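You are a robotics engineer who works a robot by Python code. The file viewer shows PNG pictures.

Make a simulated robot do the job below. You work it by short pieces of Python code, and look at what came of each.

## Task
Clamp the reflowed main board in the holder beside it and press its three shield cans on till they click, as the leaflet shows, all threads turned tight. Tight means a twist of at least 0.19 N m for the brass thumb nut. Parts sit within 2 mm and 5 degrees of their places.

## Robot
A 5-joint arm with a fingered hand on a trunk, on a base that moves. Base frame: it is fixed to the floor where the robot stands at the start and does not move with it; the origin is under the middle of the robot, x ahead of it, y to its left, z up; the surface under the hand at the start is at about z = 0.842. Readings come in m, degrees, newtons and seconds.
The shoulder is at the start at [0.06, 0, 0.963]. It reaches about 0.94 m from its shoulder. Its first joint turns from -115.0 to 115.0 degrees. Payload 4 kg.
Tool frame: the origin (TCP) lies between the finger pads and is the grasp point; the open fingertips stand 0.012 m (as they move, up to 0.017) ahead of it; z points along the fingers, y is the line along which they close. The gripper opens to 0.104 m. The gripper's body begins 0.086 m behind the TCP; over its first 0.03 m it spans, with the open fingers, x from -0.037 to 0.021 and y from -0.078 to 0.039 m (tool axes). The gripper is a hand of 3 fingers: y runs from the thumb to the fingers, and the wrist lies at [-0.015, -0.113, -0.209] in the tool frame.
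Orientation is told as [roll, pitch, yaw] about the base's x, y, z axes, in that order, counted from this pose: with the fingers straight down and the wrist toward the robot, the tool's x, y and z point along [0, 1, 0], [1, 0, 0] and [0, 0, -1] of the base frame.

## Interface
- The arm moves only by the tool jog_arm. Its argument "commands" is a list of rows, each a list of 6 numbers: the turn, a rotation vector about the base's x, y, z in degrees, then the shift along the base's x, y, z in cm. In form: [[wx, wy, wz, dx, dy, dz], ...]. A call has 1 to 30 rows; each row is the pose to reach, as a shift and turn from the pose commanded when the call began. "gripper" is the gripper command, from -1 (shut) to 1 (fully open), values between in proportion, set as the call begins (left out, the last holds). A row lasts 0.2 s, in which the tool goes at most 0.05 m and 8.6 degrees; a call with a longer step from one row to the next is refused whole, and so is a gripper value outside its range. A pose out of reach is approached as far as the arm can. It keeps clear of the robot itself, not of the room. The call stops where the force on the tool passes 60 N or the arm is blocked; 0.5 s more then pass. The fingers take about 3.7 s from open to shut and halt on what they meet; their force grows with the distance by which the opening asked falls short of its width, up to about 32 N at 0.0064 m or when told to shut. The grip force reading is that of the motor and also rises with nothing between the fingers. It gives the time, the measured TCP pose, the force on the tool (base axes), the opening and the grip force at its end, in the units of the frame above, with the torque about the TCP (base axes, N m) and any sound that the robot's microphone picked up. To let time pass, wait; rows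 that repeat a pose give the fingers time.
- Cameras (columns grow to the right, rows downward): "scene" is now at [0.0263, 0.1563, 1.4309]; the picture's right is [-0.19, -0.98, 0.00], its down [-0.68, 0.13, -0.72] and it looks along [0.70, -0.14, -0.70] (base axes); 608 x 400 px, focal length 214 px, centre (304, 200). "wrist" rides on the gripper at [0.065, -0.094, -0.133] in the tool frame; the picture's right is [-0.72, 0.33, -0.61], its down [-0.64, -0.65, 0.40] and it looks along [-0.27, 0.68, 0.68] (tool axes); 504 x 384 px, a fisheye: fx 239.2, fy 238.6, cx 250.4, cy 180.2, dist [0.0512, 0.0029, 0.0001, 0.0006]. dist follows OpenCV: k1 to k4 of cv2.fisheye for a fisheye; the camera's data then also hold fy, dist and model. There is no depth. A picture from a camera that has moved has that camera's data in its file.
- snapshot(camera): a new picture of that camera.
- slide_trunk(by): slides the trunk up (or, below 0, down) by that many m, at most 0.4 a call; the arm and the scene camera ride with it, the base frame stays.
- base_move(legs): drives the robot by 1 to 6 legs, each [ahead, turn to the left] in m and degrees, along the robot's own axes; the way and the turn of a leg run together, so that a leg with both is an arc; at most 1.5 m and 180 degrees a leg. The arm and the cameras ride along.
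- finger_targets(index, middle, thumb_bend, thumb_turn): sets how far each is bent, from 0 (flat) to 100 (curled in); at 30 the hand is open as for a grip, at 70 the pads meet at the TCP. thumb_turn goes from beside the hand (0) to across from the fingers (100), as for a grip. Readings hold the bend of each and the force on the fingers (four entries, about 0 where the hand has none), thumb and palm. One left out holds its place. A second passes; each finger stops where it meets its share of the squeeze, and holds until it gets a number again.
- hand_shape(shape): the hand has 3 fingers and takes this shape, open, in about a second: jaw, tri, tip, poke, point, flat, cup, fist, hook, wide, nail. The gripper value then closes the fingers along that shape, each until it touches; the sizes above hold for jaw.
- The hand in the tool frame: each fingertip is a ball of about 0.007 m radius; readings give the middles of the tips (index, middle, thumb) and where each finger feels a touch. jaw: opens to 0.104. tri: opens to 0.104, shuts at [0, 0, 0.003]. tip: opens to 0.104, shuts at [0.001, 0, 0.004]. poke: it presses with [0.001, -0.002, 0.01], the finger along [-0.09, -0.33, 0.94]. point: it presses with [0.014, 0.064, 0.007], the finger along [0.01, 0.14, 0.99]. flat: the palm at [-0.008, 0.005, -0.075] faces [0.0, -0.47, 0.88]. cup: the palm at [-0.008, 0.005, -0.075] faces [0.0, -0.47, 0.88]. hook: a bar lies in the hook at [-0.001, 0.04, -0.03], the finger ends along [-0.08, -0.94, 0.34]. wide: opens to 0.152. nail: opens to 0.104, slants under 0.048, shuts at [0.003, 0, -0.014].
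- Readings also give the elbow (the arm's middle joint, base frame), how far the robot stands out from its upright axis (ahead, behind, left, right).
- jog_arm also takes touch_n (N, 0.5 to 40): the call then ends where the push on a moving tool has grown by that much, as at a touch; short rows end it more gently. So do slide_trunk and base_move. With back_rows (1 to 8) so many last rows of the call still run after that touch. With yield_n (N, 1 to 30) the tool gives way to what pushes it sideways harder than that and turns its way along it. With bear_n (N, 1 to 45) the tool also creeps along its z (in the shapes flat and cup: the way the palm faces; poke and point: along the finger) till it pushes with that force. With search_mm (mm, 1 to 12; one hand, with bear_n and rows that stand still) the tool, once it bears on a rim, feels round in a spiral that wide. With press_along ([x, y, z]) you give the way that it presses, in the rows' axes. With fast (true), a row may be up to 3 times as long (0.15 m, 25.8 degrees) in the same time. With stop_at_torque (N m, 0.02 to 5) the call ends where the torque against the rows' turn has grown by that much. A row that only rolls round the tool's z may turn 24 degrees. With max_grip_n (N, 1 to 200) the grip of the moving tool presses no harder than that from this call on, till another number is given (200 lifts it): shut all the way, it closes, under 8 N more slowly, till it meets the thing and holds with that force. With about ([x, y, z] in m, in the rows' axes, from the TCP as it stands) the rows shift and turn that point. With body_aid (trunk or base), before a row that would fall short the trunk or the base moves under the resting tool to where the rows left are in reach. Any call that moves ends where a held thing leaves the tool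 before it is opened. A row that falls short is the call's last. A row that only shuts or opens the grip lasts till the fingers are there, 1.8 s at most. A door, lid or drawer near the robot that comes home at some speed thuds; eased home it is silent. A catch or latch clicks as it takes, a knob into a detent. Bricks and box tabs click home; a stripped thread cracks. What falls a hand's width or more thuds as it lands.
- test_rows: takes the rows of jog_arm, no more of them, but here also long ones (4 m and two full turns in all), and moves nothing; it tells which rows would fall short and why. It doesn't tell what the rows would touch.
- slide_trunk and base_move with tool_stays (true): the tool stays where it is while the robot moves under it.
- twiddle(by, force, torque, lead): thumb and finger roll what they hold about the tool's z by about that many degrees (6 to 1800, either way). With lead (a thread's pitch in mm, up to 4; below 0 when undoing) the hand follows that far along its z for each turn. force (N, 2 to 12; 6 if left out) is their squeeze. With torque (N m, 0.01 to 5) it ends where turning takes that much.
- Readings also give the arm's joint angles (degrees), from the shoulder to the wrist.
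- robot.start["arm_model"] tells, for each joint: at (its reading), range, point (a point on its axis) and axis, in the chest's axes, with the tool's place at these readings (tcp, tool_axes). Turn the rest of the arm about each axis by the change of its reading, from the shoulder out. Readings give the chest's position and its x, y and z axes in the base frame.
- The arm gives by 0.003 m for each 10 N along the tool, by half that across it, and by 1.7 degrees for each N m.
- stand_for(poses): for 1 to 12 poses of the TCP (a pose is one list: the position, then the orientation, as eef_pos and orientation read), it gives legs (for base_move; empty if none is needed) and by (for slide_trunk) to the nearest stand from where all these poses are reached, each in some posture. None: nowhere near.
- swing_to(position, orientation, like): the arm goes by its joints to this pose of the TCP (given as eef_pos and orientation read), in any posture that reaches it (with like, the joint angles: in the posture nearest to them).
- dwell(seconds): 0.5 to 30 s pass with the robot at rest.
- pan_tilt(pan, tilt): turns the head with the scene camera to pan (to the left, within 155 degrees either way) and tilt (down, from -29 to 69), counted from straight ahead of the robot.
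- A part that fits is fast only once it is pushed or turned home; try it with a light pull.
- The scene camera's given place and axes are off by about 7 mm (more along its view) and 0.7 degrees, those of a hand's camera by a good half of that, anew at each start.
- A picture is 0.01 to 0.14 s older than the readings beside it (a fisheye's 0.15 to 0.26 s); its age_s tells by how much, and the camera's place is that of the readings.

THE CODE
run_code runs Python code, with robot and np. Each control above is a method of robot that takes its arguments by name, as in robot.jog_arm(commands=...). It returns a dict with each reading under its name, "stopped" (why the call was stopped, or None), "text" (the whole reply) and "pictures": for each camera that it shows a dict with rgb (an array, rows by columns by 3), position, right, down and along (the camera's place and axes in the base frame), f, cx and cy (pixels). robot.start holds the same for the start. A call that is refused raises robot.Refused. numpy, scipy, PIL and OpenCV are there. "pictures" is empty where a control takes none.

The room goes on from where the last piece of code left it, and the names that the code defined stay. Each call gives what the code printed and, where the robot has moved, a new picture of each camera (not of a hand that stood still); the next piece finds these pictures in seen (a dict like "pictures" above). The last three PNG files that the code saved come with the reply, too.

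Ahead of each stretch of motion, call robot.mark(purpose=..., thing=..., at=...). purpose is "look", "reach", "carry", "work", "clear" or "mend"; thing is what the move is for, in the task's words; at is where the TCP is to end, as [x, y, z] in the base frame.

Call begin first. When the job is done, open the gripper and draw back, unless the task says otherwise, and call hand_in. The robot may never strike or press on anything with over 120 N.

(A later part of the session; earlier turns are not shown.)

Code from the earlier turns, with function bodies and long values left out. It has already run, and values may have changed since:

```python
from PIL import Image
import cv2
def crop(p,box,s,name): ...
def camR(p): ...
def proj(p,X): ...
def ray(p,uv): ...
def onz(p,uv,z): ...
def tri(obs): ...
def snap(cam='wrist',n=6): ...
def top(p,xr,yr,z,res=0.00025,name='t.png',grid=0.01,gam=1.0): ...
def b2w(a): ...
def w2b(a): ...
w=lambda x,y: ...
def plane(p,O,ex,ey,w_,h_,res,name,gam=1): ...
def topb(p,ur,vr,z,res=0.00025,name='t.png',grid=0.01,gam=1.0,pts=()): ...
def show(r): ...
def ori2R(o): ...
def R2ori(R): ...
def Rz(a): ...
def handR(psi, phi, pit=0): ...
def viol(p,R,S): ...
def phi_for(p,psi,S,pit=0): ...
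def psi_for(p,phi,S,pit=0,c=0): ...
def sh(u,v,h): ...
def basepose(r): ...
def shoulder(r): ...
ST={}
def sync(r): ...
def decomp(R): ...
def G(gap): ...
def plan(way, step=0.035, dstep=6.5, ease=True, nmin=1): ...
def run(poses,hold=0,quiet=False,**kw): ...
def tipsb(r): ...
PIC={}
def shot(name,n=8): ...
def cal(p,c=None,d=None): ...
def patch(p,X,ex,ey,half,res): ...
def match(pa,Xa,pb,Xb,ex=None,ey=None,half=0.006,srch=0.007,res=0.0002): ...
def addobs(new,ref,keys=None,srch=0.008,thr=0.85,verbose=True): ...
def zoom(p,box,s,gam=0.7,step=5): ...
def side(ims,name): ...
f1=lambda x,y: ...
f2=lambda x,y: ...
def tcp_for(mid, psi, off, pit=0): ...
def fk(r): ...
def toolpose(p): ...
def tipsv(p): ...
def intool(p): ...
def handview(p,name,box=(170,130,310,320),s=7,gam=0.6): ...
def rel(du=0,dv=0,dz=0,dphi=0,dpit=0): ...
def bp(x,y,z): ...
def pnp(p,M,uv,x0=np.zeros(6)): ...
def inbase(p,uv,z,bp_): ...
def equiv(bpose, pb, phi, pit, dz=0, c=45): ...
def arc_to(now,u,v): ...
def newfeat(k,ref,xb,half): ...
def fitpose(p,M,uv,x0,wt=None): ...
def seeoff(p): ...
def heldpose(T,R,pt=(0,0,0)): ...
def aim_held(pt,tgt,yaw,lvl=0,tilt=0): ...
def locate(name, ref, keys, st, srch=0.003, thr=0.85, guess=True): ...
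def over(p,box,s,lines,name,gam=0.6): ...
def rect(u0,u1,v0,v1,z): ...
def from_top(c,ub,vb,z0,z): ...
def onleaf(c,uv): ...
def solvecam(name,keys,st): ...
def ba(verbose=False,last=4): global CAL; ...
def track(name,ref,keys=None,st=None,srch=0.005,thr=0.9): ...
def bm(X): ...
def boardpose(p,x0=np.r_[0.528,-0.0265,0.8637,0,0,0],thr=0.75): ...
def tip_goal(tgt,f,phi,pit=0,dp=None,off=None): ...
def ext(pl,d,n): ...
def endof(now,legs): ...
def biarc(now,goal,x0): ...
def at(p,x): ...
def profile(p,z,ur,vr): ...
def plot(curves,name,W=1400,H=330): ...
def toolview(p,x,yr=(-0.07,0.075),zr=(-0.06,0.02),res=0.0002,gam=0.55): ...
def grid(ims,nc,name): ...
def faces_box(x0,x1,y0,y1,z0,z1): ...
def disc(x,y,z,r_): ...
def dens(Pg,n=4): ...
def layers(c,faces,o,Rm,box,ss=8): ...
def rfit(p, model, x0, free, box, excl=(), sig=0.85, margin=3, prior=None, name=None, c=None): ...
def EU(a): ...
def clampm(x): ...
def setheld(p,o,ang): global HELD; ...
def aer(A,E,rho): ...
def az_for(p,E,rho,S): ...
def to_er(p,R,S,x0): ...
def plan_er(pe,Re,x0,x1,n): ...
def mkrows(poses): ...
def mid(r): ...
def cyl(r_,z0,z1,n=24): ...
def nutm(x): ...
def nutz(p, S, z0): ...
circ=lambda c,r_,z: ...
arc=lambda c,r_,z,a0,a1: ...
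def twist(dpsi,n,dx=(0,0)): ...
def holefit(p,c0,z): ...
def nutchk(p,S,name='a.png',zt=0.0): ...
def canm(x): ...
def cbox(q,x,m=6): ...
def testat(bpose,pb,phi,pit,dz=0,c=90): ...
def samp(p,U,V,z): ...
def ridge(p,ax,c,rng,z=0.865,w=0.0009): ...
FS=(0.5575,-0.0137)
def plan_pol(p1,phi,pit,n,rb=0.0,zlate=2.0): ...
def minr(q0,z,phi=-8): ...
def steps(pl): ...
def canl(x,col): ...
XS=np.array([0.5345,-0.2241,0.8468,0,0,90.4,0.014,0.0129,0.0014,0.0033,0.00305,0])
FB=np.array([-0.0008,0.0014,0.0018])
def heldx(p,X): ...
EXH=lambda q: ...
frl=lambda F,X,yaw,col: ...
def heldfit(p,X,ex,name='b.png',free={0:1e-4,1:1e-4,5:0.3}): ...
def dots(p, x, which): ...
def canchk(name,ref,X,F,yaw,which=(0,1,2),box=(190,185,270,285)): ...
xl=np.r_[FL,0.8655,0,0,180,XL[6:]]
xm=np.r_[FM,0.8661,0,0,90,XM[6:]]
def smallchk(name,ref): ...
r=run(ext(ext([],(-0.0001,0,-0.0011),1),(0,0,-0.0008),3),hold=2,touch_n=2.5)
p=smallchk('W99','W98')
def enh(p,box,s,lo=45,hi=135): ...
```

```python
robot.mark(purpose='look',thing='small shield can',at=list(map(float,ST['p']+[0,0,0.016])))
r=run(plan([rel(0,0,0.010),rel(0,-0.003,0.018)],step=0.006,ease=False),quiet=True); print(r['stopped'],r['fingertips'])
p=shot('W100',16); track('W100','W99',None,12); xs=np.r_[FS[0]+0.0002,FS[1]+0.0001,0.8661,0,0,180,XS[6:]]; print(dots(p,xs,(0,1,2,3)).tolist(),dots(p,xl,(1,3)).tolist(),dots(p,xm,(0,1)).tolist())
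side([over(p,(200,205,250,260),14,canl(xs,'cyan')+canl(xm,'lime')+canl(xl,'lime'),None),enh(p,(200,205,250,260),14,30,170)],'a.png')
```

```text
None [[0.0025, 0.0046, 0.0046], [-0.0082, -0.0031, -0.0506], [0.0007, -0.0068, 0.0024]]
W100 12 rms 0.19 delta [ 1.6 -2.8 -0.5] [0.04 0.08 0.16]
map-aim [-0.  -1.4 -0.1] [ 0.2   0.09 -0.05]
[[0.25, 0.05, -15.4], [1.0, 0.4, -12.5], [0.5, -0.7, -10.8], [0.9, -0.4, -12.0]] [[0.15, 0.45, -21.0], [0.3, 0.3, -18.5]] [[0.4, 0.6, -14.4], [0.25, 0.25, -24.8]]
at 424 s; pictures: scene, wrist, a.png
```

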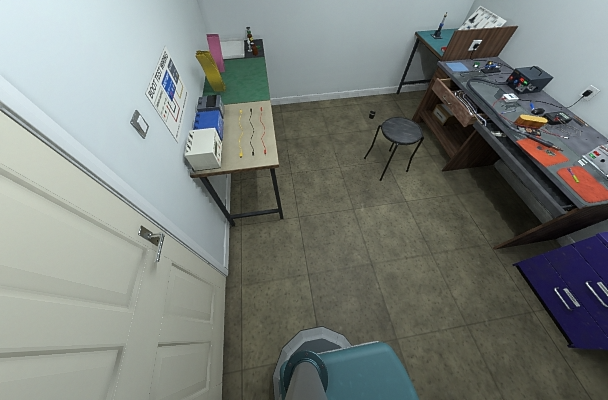

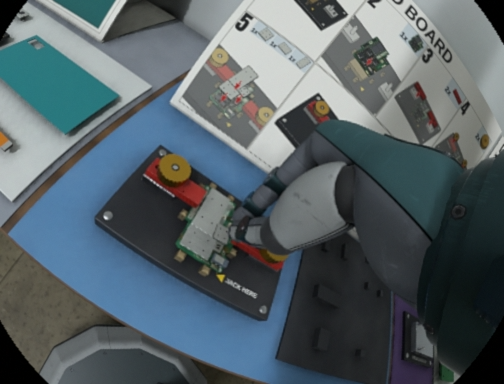

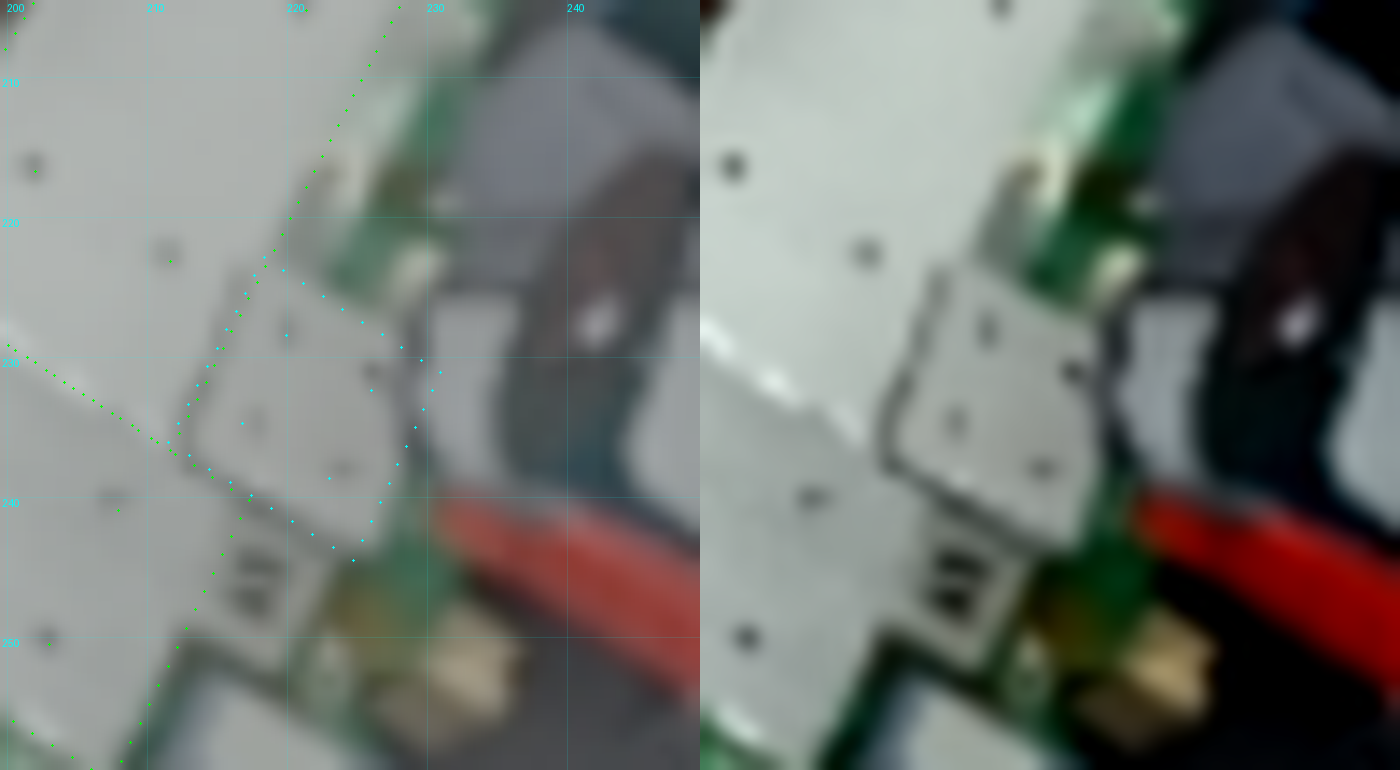

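```python
x=rfit(p,canm,xs+np.r_[0.0006,-0.0002,0,0,0,5,np.zeros(6)],{0:1e-4,1:1e-4,5:0.5},cbox(p,xs),excl=[[(227,200),(250,200),(250,240),(227,240)]],margin=1,sig=0.6); print(x-xs)
robot.mark(purpose='mend',thing='small shield can',at=list(map(float,b2w([*FS,0.878]))))
dp=w2b(ST['dp']); r=robot.hand_shape(shape='poke'); ST['r']=r; show(r)
TI=np.array(r['fingertips'][0])+FB
g=tip_goal([FS[0]-0.0015,FS[1]+0.0003,0.8665+0.007+0.008],0,-4,15,dp=dp,off=TI); print(g)
pl=plan([g],step=0.006,dstep=4); t=robot.test_rows(commands=mkrows(pl))['text']; print(t); assert t.startswith('every')
r=run(pl,hold=1,touch_n=4)
p=shot('W101',16); track('W101','W100',None,12,thr=0.85); print(at(p,TI),dots(p,xs,(0,1,2,3)).tolist(),dots(p,xl,(1,3)).tolist(),dots(p,xm,(0,1)).tolist())
side([over(p,(200,185,270,260),10,canl(xs,'cyan')+canl(xm,'lime')+canl(xl,'lime'),None),handview(p,None,(200,185,270,260),10,0.9)],'a.png')
```

```text
rms 2.73 x [  0.5583   -0.0138    0.8661    0.        0.      185.00011   0.014     0.0129    0.0014    0.0033    0.00305   0.     ] sd [0.00006 0.00005 0.52692]
[ 0.0006  -0.0002   0.       0.       0.       5.00011  0.       0.       0.       0.       0.       0.     ]
stop None t 425.1 tcp(b) [ 0.5561 -0.0141  0.898 ] ori [7.7, -0.9, 15.8] F(b) [-0.5  0.3  0.5] M [0.03, -0.03, -0.01]
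 gap 0.0001 gf 0.0 bend [69.0, 90.0, 100.0, 94.0] ff [0.1, 0.0, 0.0, 0.0, 0.1, 0.0] tips [[0.0022, 0.0042, 0.0042], [-0.0088, -0.004, -0.041], [0.0118, 0.002, -0.0398]]
 q [81.5, 74.8, 0.0, 127.9, 0.0, -61.2, 12.3] chest(b) [ 0.20739 -0.15263  1.3904 ] head 90.44 [0.2454, -0.0881, 107.1]
(np.float64(0.5492896795281219), np.float64(-0.014487948270998263), np.float64(0.8858349589967481), -4, 15)
every row is in reach
fingertips at the last pose, as now bent (base frame): [[0.533, 0.148, 0.883], [0.521, 0.127, 0.923], [0.518, 0.148, 0.924]]
stop None t 426.8 tcp(b) [ 0.54902 -0.01406  0.8852 ] ori [4.1, -14.8, 22.5] F(b) [-0.6  0.8  0.3] M [0.0, 0.04, -0.03]
 gap 0.0001 gf 0.0 bend [71.0, 93.0, 100.0, 100.0] ff [0.1, 0.1, 0.0, 0.0, 0.0, 0.1] tips [[0.0032, -0.0001, 0.0026], [-0.0093, -0.0041, -0.0478], [0.0052, -0.0027, -0.0411]]
 q [80.5, 85.9, 0.0, 126.1, 0.0, -83.9, 5.0] chest(b) [ 0.20742 -0.15254  1.3904 ] head 90.44 [0.2454, -0.0881, 107.1]
   joints allow a turn about the tool's z of : [0.0, 0.0]
 aim [ 0.54929 -0.01449  0.88583] [ 5.86 -4.   15.  ] is [ 5.8 -4.1 14.8]
W101 10 rms 0.28 delta [ 0.  -2.8  1.1] [0.06 0.23 0.17]
map-aim [-0.8 -1.8 -0.3] [0.21 0.38 0.01]
[ 0.55519 -0.01373  0.88128] [[1.25, -1.25, -7.9], [-0.8, 0.9, -2.2], [1.25, -0.65, -14.0], [1.25, -0.65, -7.8]] [[1.25, 1.25, -0.4], [0.25, 0.3, -14.2]] [[0.5, -0.0, -11.8], [0.65, 0.2, -17.5]]
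at 427 s; pictures: scene, wrist, a.png
```

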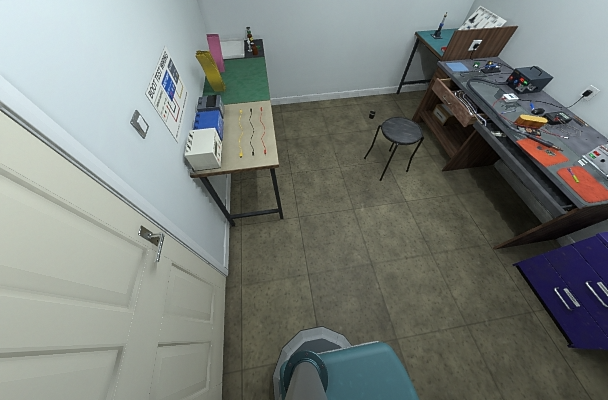

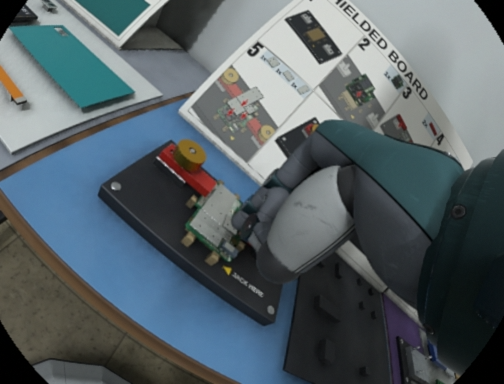

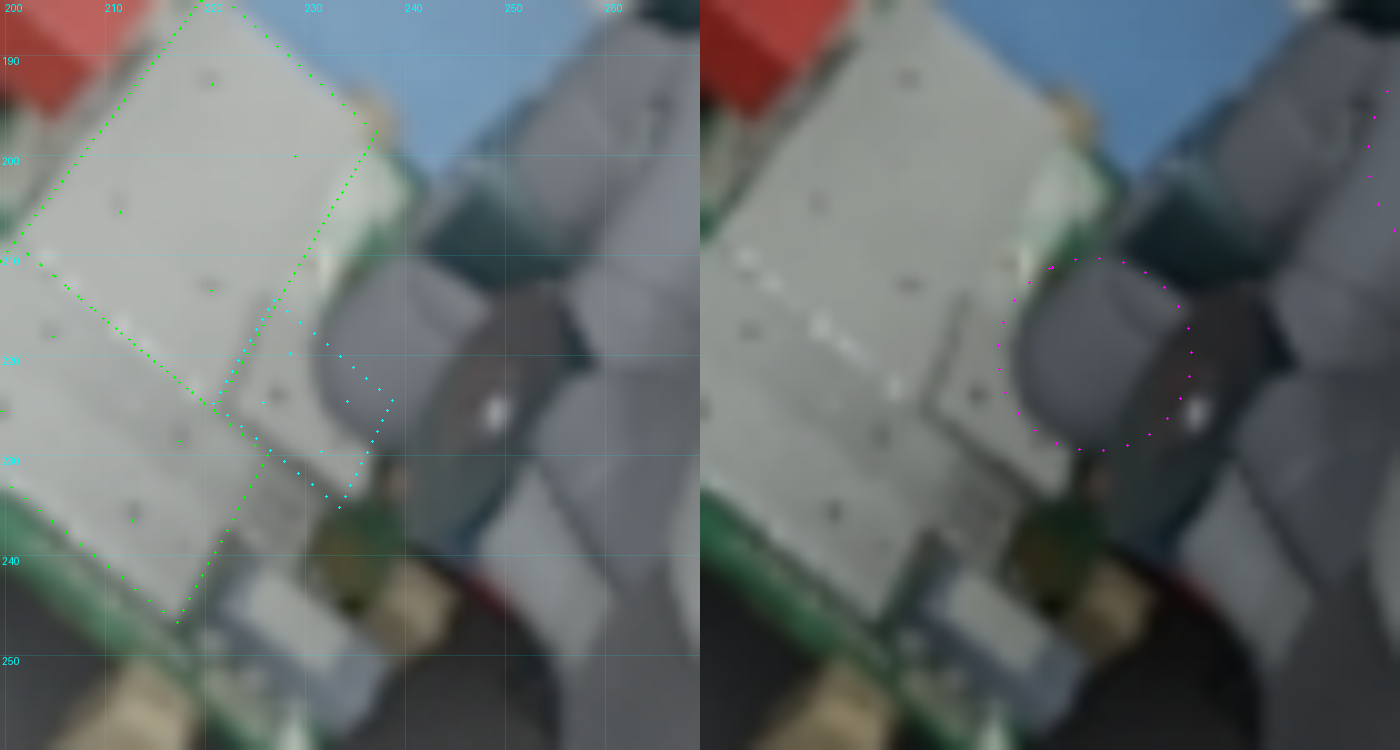

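```python
def darkpx(p,uv,w=2.0):
    a_=np.arange(-w,w+.01,0.05); X_,Y_=np.meshgrid(uv[0]+a_,uv[1]+a_); g_=p['rgbf'].mean(2); g_=cv2.GaussianBlur(g_,(0,0),0.7)-cv2.GaussianBlur(g_,(0,0),1.6)
    s=cv2.remap(g_,X_.astype(np.float32),Y_.astype(np.float32),cv2.INTER_LANCZOS4); s=cv2.GaussianBlur(s,(0,0),5); i,j=np.unravel_index(s.argmin(),s.shape); return np.array([X_[i,j],Y_[i,j]])
def tri2(ps,uvs):
    A_=np.zeros((3,3)); b_=np.zeros(3)
    for q,uv in zip(ps,uvs):
        c=cal(q); d=ray(c,uv); M=np.eye(3)-np.outer(d,d); A_+=M; b_+=M@c['position']
    return w2b(np.linalg.solve(A_,b_))
def dotpos(x,k): F,o,Rm=canm(x); return F[5+k][0].mean(0)@Rm.T+o
P2=[PIC['W100'],PIC['W101']]; xs2=xs+np.r_[0.0002,-0.0001,0.001,0,0,5,np.zeros(6)]
for nm,X,X0,ks in (('L',xl,xl,(0,2,3)),('M',xm,xm,(0,1,2)),('S',xs2,xs,(2,))):
    for k in ks: print(nm,k,((tri2(P2,[darkpx(q,proj(cal(q),dotpos(X,k)),1.3) for q in P2])-w2b(dotpos(X0,k)))*1e3).round(2))
ims=[]
for q in P2:
    I=topb(cal(q),(0.545,0.57),(-0.026,-0.001),0.867,res=0.00004,name=None,gam=1.0,grid=0,pts=[w2b(dotpos(xs2,k)) for k in range(4)]+list(canl(xs2,'c')[0][0])); ims.append(I.point(lambda v:min(255,max(0,(v-50)*2))))
side(ims,'a.png')
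```

```text
L 0 [ 0.27  0.6  -0.14]
L 2 [-0.5   0.53  1.09]
L 3 [ 0.29  0.35 -0.03]
M 0 [0.26 0.43 0.27]
M 1 [-0.12  0.44  0.89]
M 2 [-0.61  0.51  0.72]
S 2 [-0.72 -0.18  2.25]
at 427 s; pictures: a.png
```

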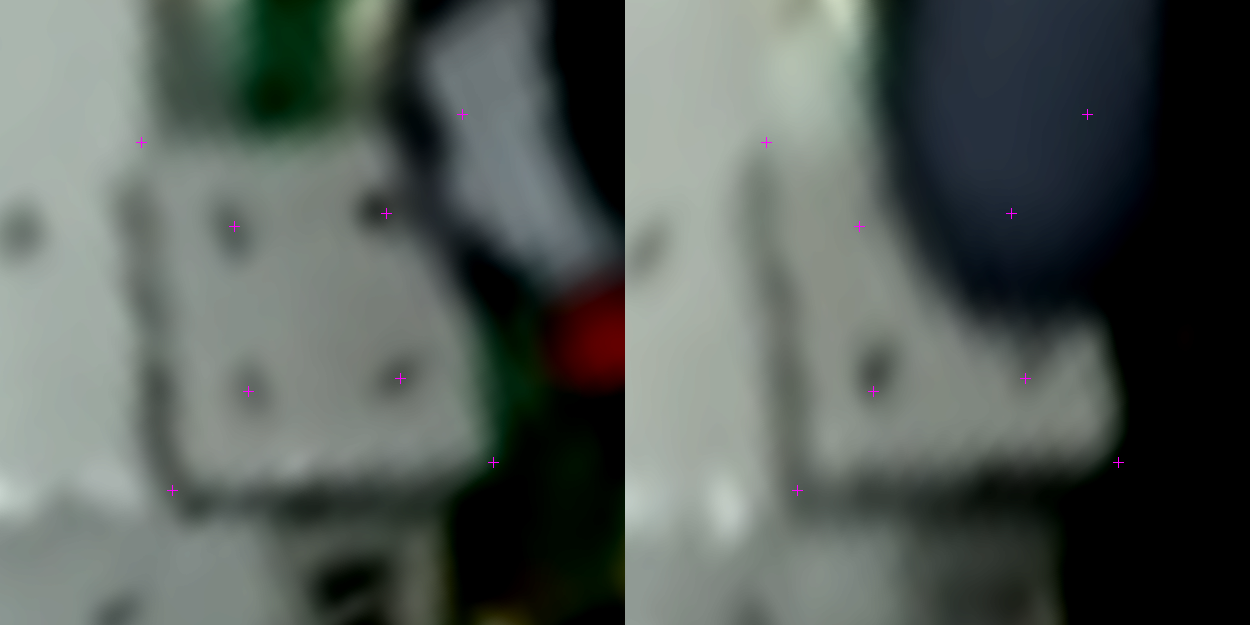

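```python
dp=w2b(ST['dp'])
r=robot.finger_targets(index=35); ST['r']=r; show(r)
TI=np.array(r['fingertips'][0])+FB
g=tip_goal([FS[0]+0.0005,FS[1]+0.0012,0.8672+0.007+0.005],0,-4,13,dp=dp,off=TI); print(g)
pl=plan([(g[0],g[1],g[2]+0.005,g[3],g[4]),g],step=0.015,dstep=4); t=robot.test_rows(commands=mkrows(pl))['text']; print(t)
```

```text
stop None t 427.7 tcp(b) [ 0.54911 -0.01409  0.8853 ] ori [4.1, -14.9, 22.4] F(b) [ 0.5 -0.1 -0.2] M [0.03, -0.02, 0.03]
 gap 0.0301 gf 0.2 bend [70.0, 93.0, 100.0, 100.0] ff [0.0, 0.1, 0.0, 0.0, 0.1, 0.0] tips [[0.0028, 0.0007, 0.0039], [-0.0093, -0.0041, -0.0478], [0.0052, -0.0027, -0.0411]]
 q [80.6, 85.8, 0.0, 126.1, 0.0, -83.9, 5.1] chest(b) [ 0.20739 -0.15263  1.3904 ] head 90.44 [0.2454, -0.0881, 107.1]
   mean force : [-0.05, 0.0, -0.04]
(np.float64(0.5557458079474858), np.float64(-0.013436829142339547), np.float64(0.884411411395266), -4, 13)
every row is in reach
fingertips at the last pose, as now bent (base frame): [[0.537, 0.151, 0.881], [0.527, 0.13, 0.928], [0.523, 0.145, 0.924]]
at 428 s; pictures: scene, wrist
```

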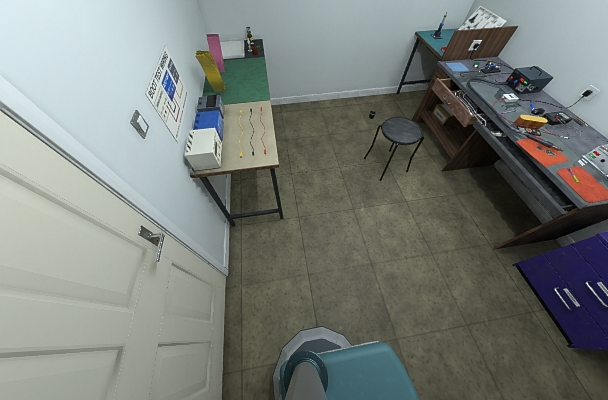

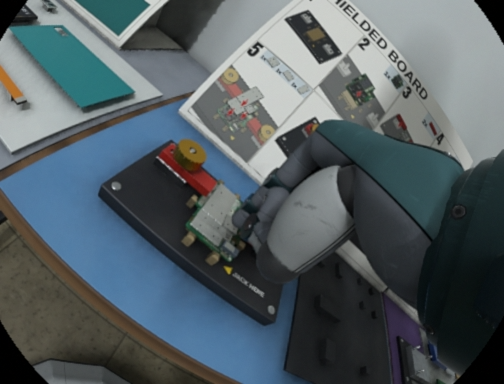

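```python
print(r['text'])
for n,q in PIC.items():
    r_=q.get('r')
    if r_ and int(n[1:]) in (14,15,16,17,28,29,30,31): print(n,r_['shape'],r_['finger_gap'],r_['bend'],r_['fingertips'],r_.get('touch'),r_['finger forces'],r_['force'],np.round(decomp(ori2R(r_['orientation'])),1))
```

```text
time_s: 427.7
eef_pos: [0.53, 0.1443, 0.8853]
orientation: [4.1, -14.9, 22.4]
force: [0.5, 0.0, -0.2]
mean force: [-0.05, 0.0, -0.04]
moment: [0.03, -0.02, 0.03]
finger_gap: 0.0301
grasp_force: 0.2
shape: fingers
bend: [70.0, 93.0, 100.0, 100.0]
finger forces: [0.0, 0.1, 0.0, 0.0, 0.1, 0.0]
fingertips: [[0.0028, 0.0007, 0.0039], [-0.0093, -0.0041, -0.0478], [0.0052, -0.0027, -0.0411]]
joint angles: [80.6, 85.8, 0.0, 126.1, 0.0, -83.9, 5.1]
elbow: [0.5307, 0.1229, 1.3781]
trunk travel left (down, up): [-0.904, 0.086]
robot x, y, heading: [0.2454, -0.0881, 107.1]
stands out: [0.286, 0.286, 0.326, 0.412]
chest position: [0.2425, -0.0866, 1.3904]
chest axes: [[-0.2948, 0.9556, 0.0], [-0.9556, -0.2948, 0.0001], [0.0001, 0.0, 1.0]]
head pan, tilt: [79.9, 57.9]
W14 tip 0.0529 [49.0, 93.0, 50.0, 100.0] [[-0.0001, 0.0332, 0.0042], [-0.009, -0.0041, -0.047], [0.0, -0.034, 0.0029]] None [0.1, 0.0, 0.0, 0.1, 0.0, 0.0] [0.2, 0.2, -0.4] [81.   9.   0.3]
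W15 tip 0.0529 [49.0, 93.0, 50.0, 100.0] [[-0.0001, 0.0332, 0.0042], [-0.009, -0.0041, -0.047], [0.0, -0.034, 0.0029]] None [0.1, 0.0, 0.0, 0.0, 0.0, 0.0] [-0.2, -0.3, -0.3] [88.6  8.9  0.4]
W16 tip 0.0519 [50.0, 93.0, 50.0, 100.0] [[-0.0001, 0.0332, 0.0042], [-0.009, -0.0041, -0.047], [0.0, -0.034, 0.0029]] [[-0.0052, 0.0322, 0.0065], None, None] [0.9, 0.1, 0.0, 0.0, 0.0, 0.1] [-1.0, -0.5, 0.0] [87.1  8.8  0.2]
W17 tip 0.0519 [50.0, 93.0, 50.0, 100.0] [[-0.0001, 0.0332, 0.0042], [-0.009, -0.0041, -0.047], [0.0, -0.034, 0.0029]] None [0.0, 0.0, 0.0, 0.0, 0.0, 0.0] [0.2, -0.3, 0.0] [70.3 -0.2 -0.1]
W28 tip 0.0611 [46.0, 93.0, 46.0, 100.0] [[0.0003, 0.0371, 0.0032], [-0.0091, -0.0038, -0.0473], [0.0001, -0.038, 0.0032]] None [0.0, 0.0, 0.0, 0.1, 0.0, 0.0] [-0.7, 0.7, 0.1] [-0.1  7.3 -0.1]
W29 tip 0.0611 [46.0, 93.0, 46.0, 100.0] [[0.0003, 0.0371, 0.0032], [-0.0091, -0.0038, -0.0473], [0.0001, -0.038, 0.0032]] None [0.0, 0.0, 0.1, 0.1, 0.1, 0.1] [0.6, 0.1, -0.2] [-0.1  7.3 -0.1]
W30 tip 0.0611 [46.0, 93.0, 46.0, 100.0] [[0.0003, 0.0371, 0.0032], [-0.0091, -0.0038, -0.0473], [0.0001, -0.038, 0.0032]] None [0.0, 0.0, 0.1, 0.0, 0.0, 0.0] [0.1, -0.2, -0.1] [-0.1  7.5 -0.2]
W31 tip 0.0203 [61.0, 93.0, 62.0, 100.0] [[-0.0003, 0.0179, 0.0051], [-0.0091, -0.0038, -0.0473], [-0.0003, -0.0189, 0.0036]] None [0.0, 0.1, 0.1, 0.1, 0.0, 0.0] [0.1, 0.4, 0.2] [-0.3  7.6  5. ]
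Traceback (most recent call last):
  File "code175", line 4, in <module>
    if r_ and int(n[1:]) in (14,15,16,17,28,29,30,31): print(n,r_['shape'],r_['finger_gap'],r_['bend'],r_['fingertips'],r_.get('touch'),r_['finger forces'],r_['force'],np.round(decomp(ori2R(r_['orientation'])),1))
              ~~~^^^^^^^
ValueError: invalid literal for int() with base 10: '41b'
at 428 s; pictures: none, as the robot has not moved
```

```python
TI=np.array([0,0.058,0.003])+FB
g=tip_goal([FS[0]+0.0005,FS[1]+0.0012,0.8672+0.007+0.005],0,-4,9,dp=dp,off=TI); print(g)
r=run(plan([rel(-0.01,0,0.004),(g[0],g[1],0.886,g[3],g[4])],step=0.018,dstep=4),quiet=True); assert r['stopped'] is None
r=robot.hand_shape(shape='tip'); ST['r']=r; show(r)
TI=np.array(r['fingertips'][0])+FB; assert TI[1]>0.05
g=tip_goal([FS[0]+0.0005,FS[1]+0.0012,0.8672+0.007+0.005],0,-4,9,dp=dp,off=TI); print(g)
r=run(plan([g],step=0.006),hold=1,touch_n=3); print(r.get('touch')); TI=np.array(r['fingertips'][0])+FB
p=shot('W102',16); track('W102','W101',None,12,thr=0.85); print(at(p,TI),tipsv(p))
def sview(p,name='a.png',z=0.867,X=None):
    X=xs if X is None else X
    I=topb(cal(p),(0.535,0.572),(-0.028,0.004),z,res=0.00005,name=None,gam=1.0,grid=0,pts=[w2b(dotpos(X,k)) for k in range(4)]+list(canl(X,'c')[0][0])).point(lambda v:min(255,max(0,int((v-40)*1.7))))
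    c_=proj(cal(p),b2w([*FS,0.866])).astype(int); J=enh(p,(c_[0]-30,c_[1]-33,c_[0]+30,c_[1]+28),12,20,180)
    if name: side([I,J],name)
    return I
sview(p)
```

```text
(np.float64(0.4996945071501523), np.float64(-0.017054800907500996), np.float64(0.8749716318560333), -4, 9)
stop None t 430.1 tcp(b) [ 0.49972 -0.01691  0.8856 ] ori [4.2, -9.1, 23.0] F(b) [-0.  -0.8 -0.3] M [0.03, 0.0, -0.04]
 gap 0.0947 gf 0.0 bend [33.0, 93.0, 34.0, 98.0] ff [0.0, 0.0, 0.0, 0.0, 0.1, 0.1] tips [[0.0006, 0.0532, 0.0043], [-0.0093, -0.0041, -0.0478], [0.001, -0.0564, 0.0027]]
 q [79.5, 86.1, 0.0, 131.6, 0.0, -84.0, 5.8] chest(b) [ 0.20739 -0.15263  1.3904 ] head 90.44 [0.2454, -0.0881, 107.1]
(np.float64(0.50426699530131), np.float64(-0.01704108769850006), np.float64(0.8769620457906177), -4, 9)
stop None t 431.0 tcp(b) [ 0.50379 -0.01552  0.877  ] ori [4.1, -9.3, 23.0] F(b) [-0.3 -0.5 -0.8] M [0.0, 0.03, 0.0]
 gap 0.1001 gf 0.1 bend [32.0, 93.0, 30.0, 97.0] ff [0.0, 0.0, 0.0, 0.0, 0.0, 0.1] tips [[-0.0004, 0.056, 0.0026], [-0.0093, -0.0041, -0.0478], [0.0001, -0.0595, 0.0021]]
 q [79.6, 87.1, 0.0, 129.7, 0.0, -83.1, 5.7] chest(b) [ 0.20739 -0.15263  1.3904 ] head 90.44 [0.2454, -0.0881, 107.1]
   joints allow a turn about the tool's z of : [0.0, 0.0]
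 aim [ 0.50427 -0.01704  0.87696] [ 6.37 -4.    9.  ] is [ 6.3 -4.1  9.3]
None
W102 7 rms 0.16 delta [ 0.7 -3.6  0.4] [-0.    0.12  0.07]
map-aim [-0.3 -1.6  1.1] [ 0.29 -0.04 -0.03]
[ 0.56112 -0.01317  0.8827 ] [[ 0.55939 -0.01269  0.88431]
 [ 0.49401 -0.03262  0.92381]
 [ 0.44588 -0.02474  0.86663]]
at 431 s; pictures: scene, wrist, a.png
```

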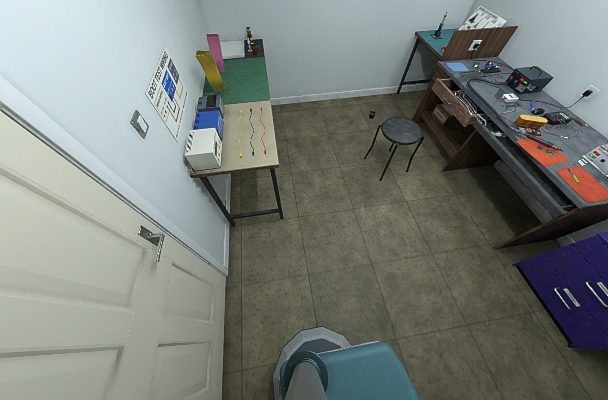

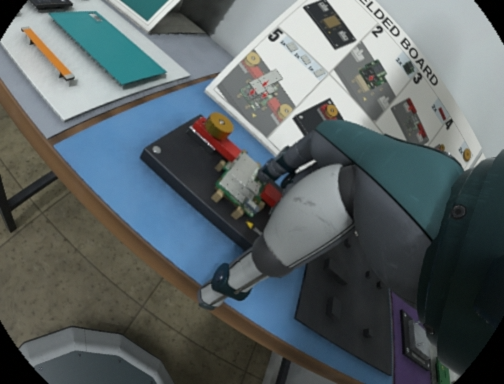

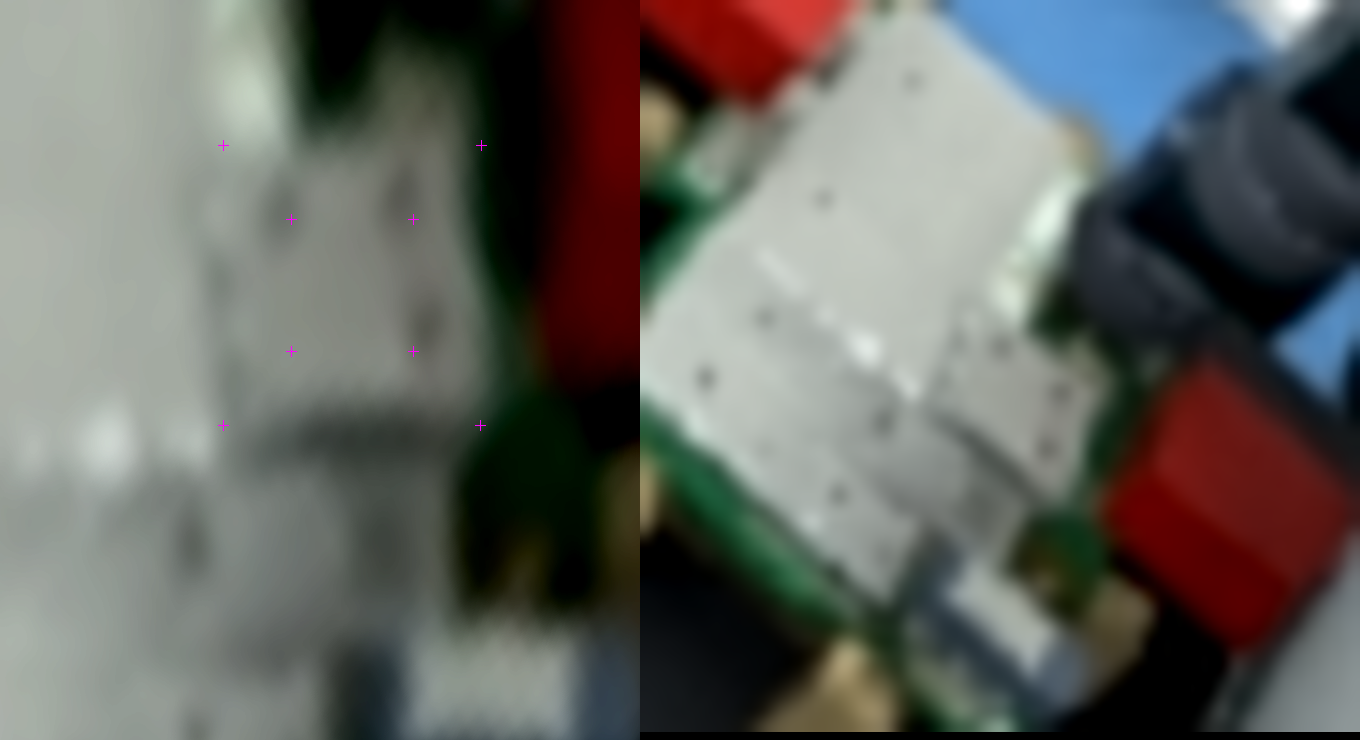

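```python
r=run(ext(ext([],(-0.001,0.0005,-0.0028),2),(0,0,-0.0009),4),hold=2,touch_n=2.2); print(r.get('touch'))
p=shot('W103',16); track('W103','W102',None,12,thr=0.85); print(at(p,TI)); sview(p)
```

```text
stop None t 433.1 tcp(b) [ 0.50109 -0.01513  0.8676 ] ori [4.4, -9.2, 22.9] F(b) [0.1 0.2 0.8] M [0.04, -0.04, 0.0]
 gap 0.1008 gf 0.0 bend [30.0, 93.0, 30.0, 97.0] ff [0.9, 0.1, 0.0, 0.0, 0.1, 0.0] tips [[-0.0001, 0.0582, 0.0029], [-0.0093, -0.0041, -0.0478], [0.0001, -0.0595, 0.0021]]
 q [79.4, 88.8, 0.0, 128.2, 0.0, -83.4, 5.8] chest(b) [ 0.20739 -0.15263  1.3904 ] head 90.44 [0.2454, -0.0881, 107.1]
   mean force : [-0.6, -0.22, 0.52]
   touch : [[-0.0005, 0.0571, 0.0086], None, None]
   joints allow a turn about the tool's z of : [0.0, 0.0]
 aim [ 0.50227 -0.01604  0.86776] [ 6.66 -4.    9.  ] is [ 6.2 -4.4  9.2]
[[-0.0005, 0.0571, 0.0086], None, None]
W103 7 rms 0.21 delta [ 1.4 -3.2  0.2] [-0.01  0.11  0.08]
map-aim [ 0.2 -2.1 -0.4] [ 0.41 -0.15 -0.24]
[ 0.55954 -0.01268  0.87208]
at 433 s; pictures: scene, wrist, a.png
```

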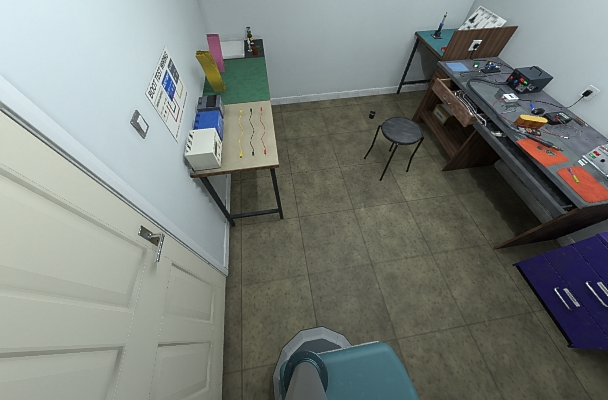

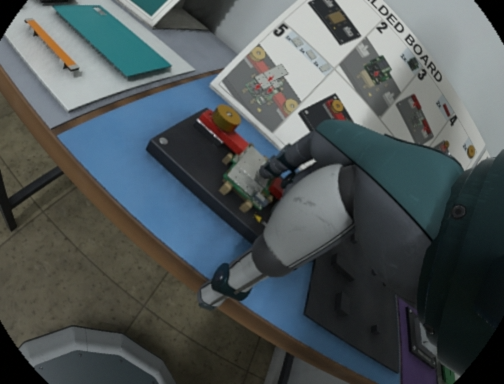

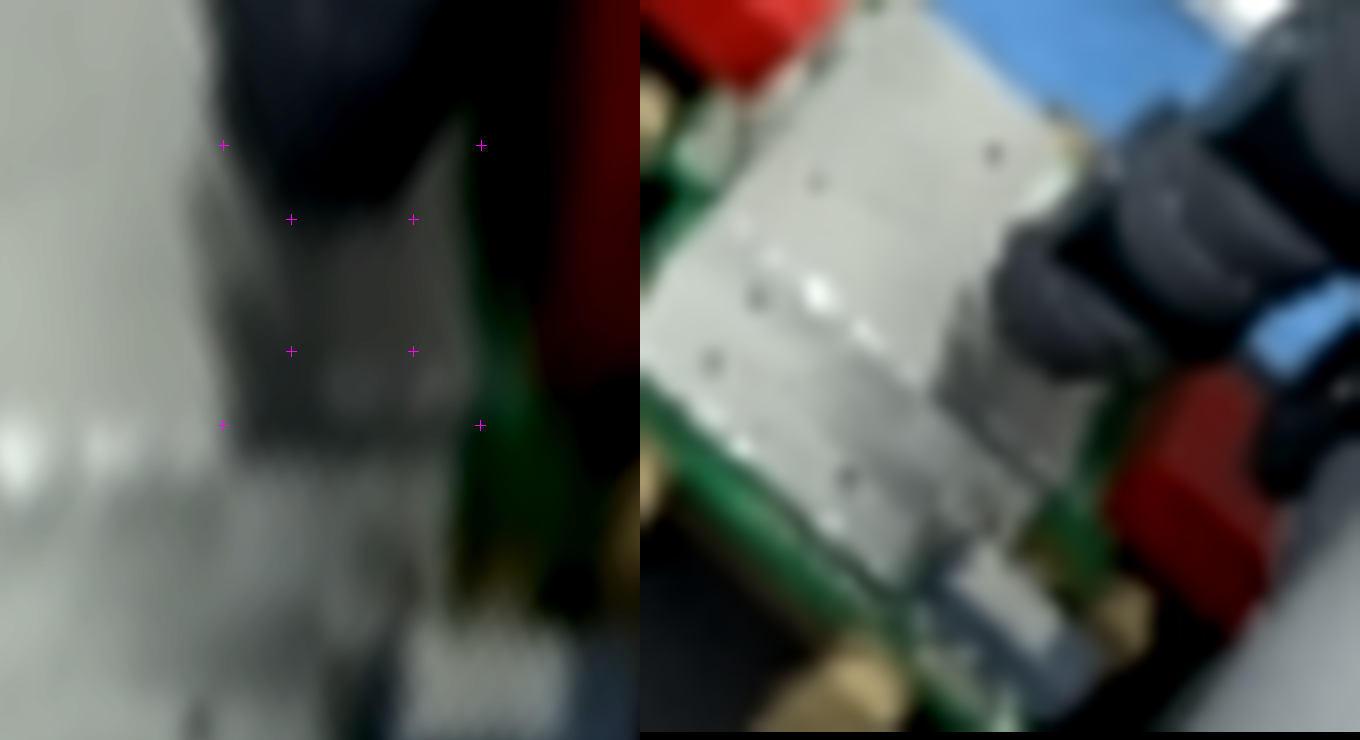

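```python
TI=np.array([-0.0001,0.058,0.0029])+FB; a0=at(p,TI)
r=run(ext([],(0.0001,-0.0005,-0.0002),3),hold=1,quiet=True); print(r['stopped'],w2b(r['force']),r['finger forces'],r.get('touch'),r.get('heard'),r['fingertips'][0])
p=shot('W104',16); track('W104','W103',None,12,thr=0.85); print(a0,(at(p,TI)-a0)*1e3); sview(p)
```

```text
None [ 0.32566 -0.30651 -0.6    ] [0.4, 0.0, 0.0, 0.1, 0.0, 0.1] [[-0.0002, 0.0577, 0.0073], None, None] None [0.0001, 0.0601, 0.0021]
W104 7 rms 0.2 delta [ 1.  -3.7  0.5] [ 0.03 -0.    0.07]
map-aim [-0.  -1.9 -0.5] [ 0.31 -0.15 -0.03]
[ 0.56151 -0.01214  0.87213] [ 0.14352 -1.2936  -0.7077 ]
at 435 s; pictures: scene, wrist, a.png
```

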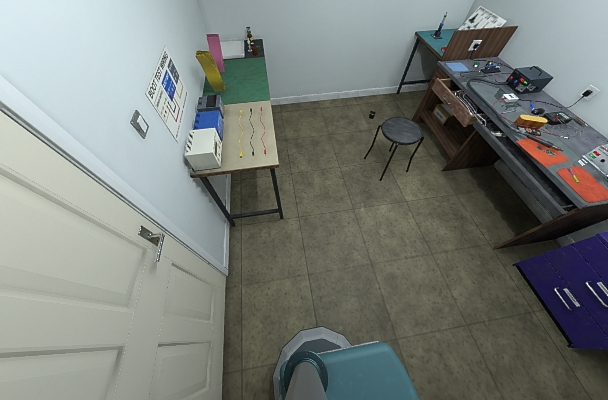

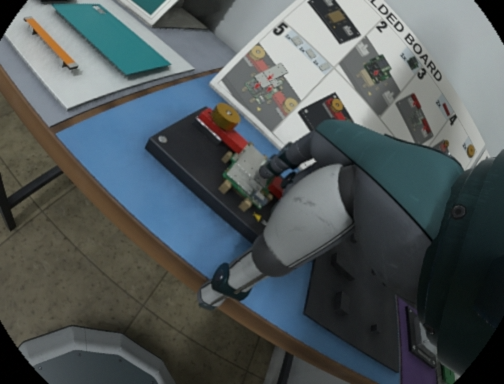

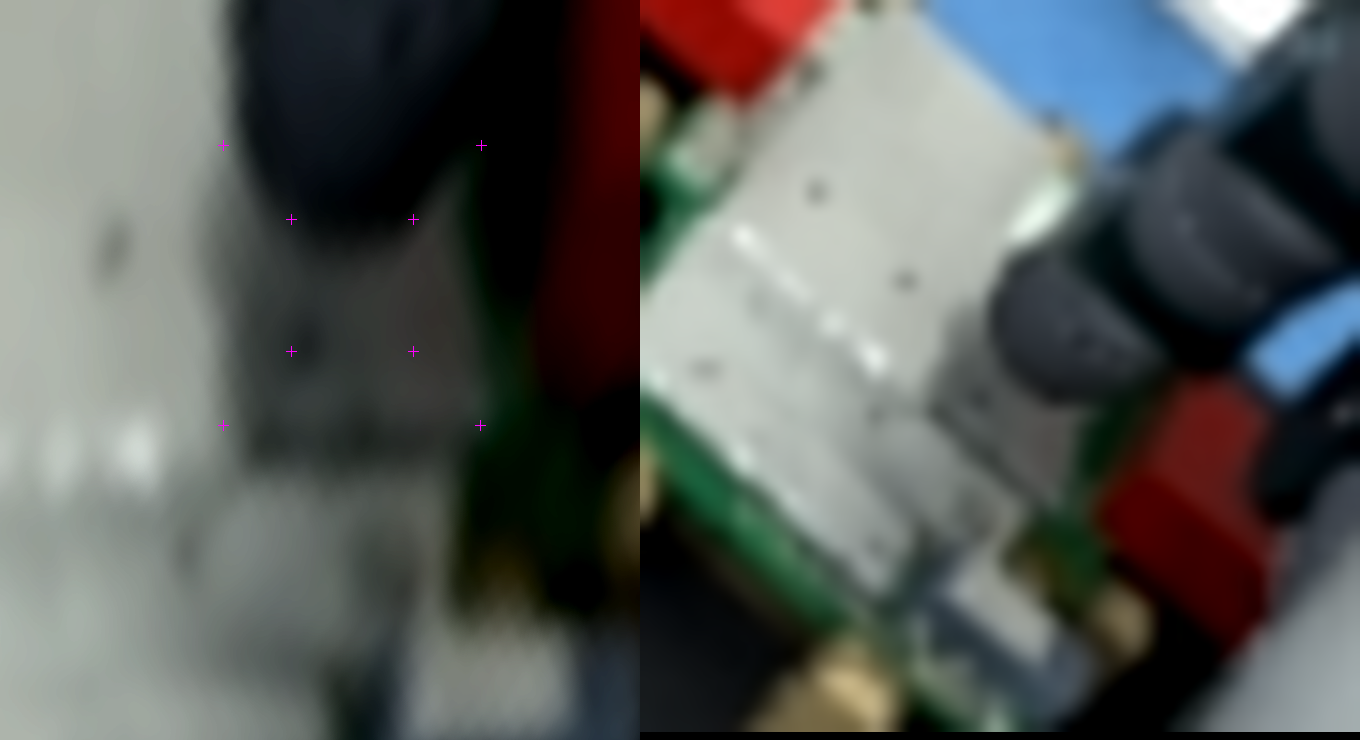

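```python
def edge(p,ax,c,rng,z,sgn,w=0.002,ch=None):
    a_=np.arange(c-w,c+w,0.00004); b_=np.linspace(*rng,12); A_,B_=np.meshgrid(a_,b_); U_,V_=(A_,B_) if ax=='u' else (B_,A_)
    uv=proj(cal(p),b2w(np.stack([U_,V_,np.full_like(U_,z)],-1))).astype(np.float32); im=p['rgbf'].mean(2) if ch is None else np.ascontiguousarray(p['rgbf'][...,ch])
    s=cv2.remap(im,uv[...,0],uv[...,1],cv2.INTER_LANCZOS4).mean(0); d=np.gradient(cv2.GaussianBlur(s[None],(0,0),6)[0])*sgn; d=np.clip(d-0.5*d.max(),0,None); return round(float((a_*d).sum()/d.sum()-c)*1e3,2)
def sedges(p):
    print('left ',[edge(p,'v',-0.0072,(u,u+0.003),0.866,1) for u in (0.5515,0.5545,0.5575,0.5605)],'right',[edge(p,'v',-0.0201,(u,u+0.003),0.867,1,ch=0) for u in (0.5525,0.555,0.5575,0.56)],'near',[edge(p,'u',0.5506,(v,v-0.003),0.866,-1) for v in (-0.009,-0.012,-0.015)],
          'ref: M right',edge(p,'v',-0.013,(0.5325,0.535),0.8658,1,ch=0),'M left',edge(p,'v',0.0125,(0.536,0.548),0.8658,-1,ch=0),'M near',edge(p,'u',0.5312,(-0.004,0.008),0.8655,1,ch=0))
for n in ('W103','W104'): sedges(PIC[n])
side([sview(PIC[n],None,0.8665) for n in ('W102','W103','W104')],'a.png')
```

```text
left  [-0.29, 0.12, 0.74, 0.99] right [0.28, 0.4, 0.49, 0.69] near [-0.24, -0.35, -0.32] ref: M right 0.18 M left 0.64 M near -0.19
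left  [-0.32, -0.15, 0.24, 0.39] right [0.0, 0.21, 0.5, 0.64] near [-0.82, -0.9, -0.76] ref: M right 0.19 M left 0.44 M near -0.07
at 435 s; pictures: a.png
```

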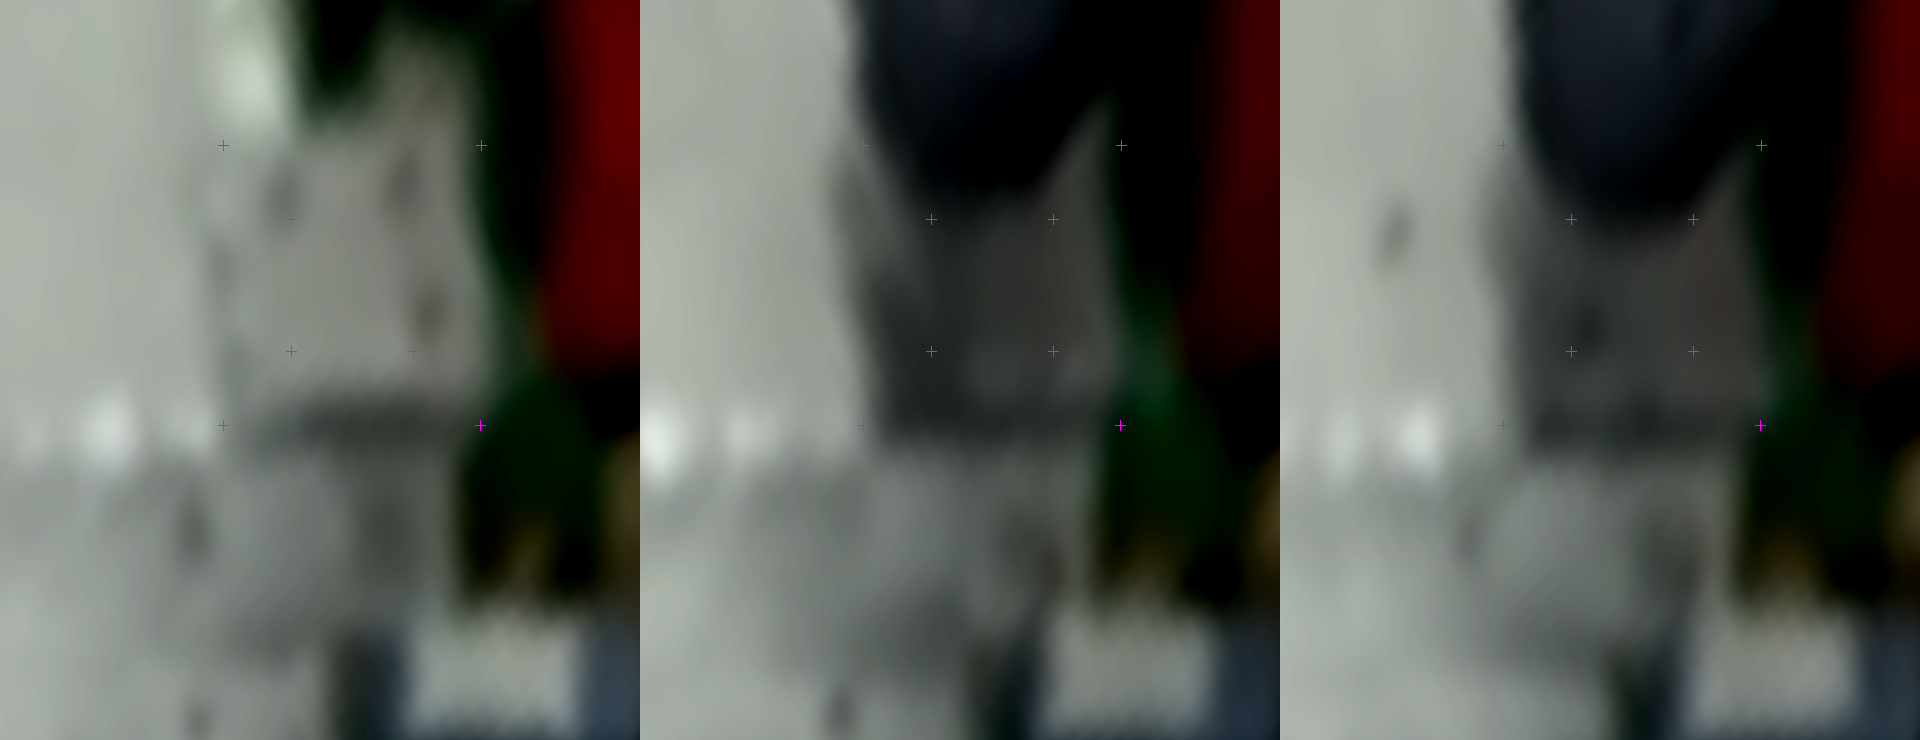

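```python
def padmove(seq):
    # seq of (du,dv,dz,dpsi) for the pad's contact point
    psi,ph,pi=decomp(ST['R']); c0=w2b(ST['p']+ST['R']@TI)-[0,0,0.006]; off=ST['R'].T@(b2w(c0)-ST['p']); out=[]
    for d in seq:
        g=tcp_for(c0+d[:3],psi+d[3],off,pi); out.append((b2w(g[:3]),handR(psi+d[3],g[3],pi)))
    return out
a0=at(p,TI)
r=run(padmove([np.array([0,0,-0.0006,0])]+[np.array([0.0001*i,-0.00012*i,-0.0011,-0.9*i]) for i in range(1,6)]),hold=1,quiet=True); print(r['stopped'],w2b(r['force']),r['finger forces'],r.get('touch'),r.get('heard'),r['fingertips'][0])
p=shot('W105',16); track('W105','W104',None,12,thr=0.85); print((at(p,TI)-a0)*1e3); sedges(p); sview(p,z=0.8665)
```

```text
None [2.34669 0.86201 4.     ] [3.8, 0.0, 0.0, 0.1, 0.0, 0.0] [[-0.0001, 0.055, 0.0071], None, None] None [0.0001, 0.0559, 0.0014]
W105 7 rms 0.2 delta [ 1.7 -3.1  0.6] [-0.09  0.3   0.18]
map-aim [ 1.7 -2.   1.7] [ 0.23 -0.59 -0.01]
[ 2.17467 -1.15237  1.58301]
left  [-0.28, -0.3, -0.55, -0.66] right [-0.01, -0.08, -0.14, -0.42] near [-0.07, 1.29, 0.36] ref: M right 0.32 M left 0.51 M near -0.5
at 438 s; pictures: scene, wrist, a.png
```

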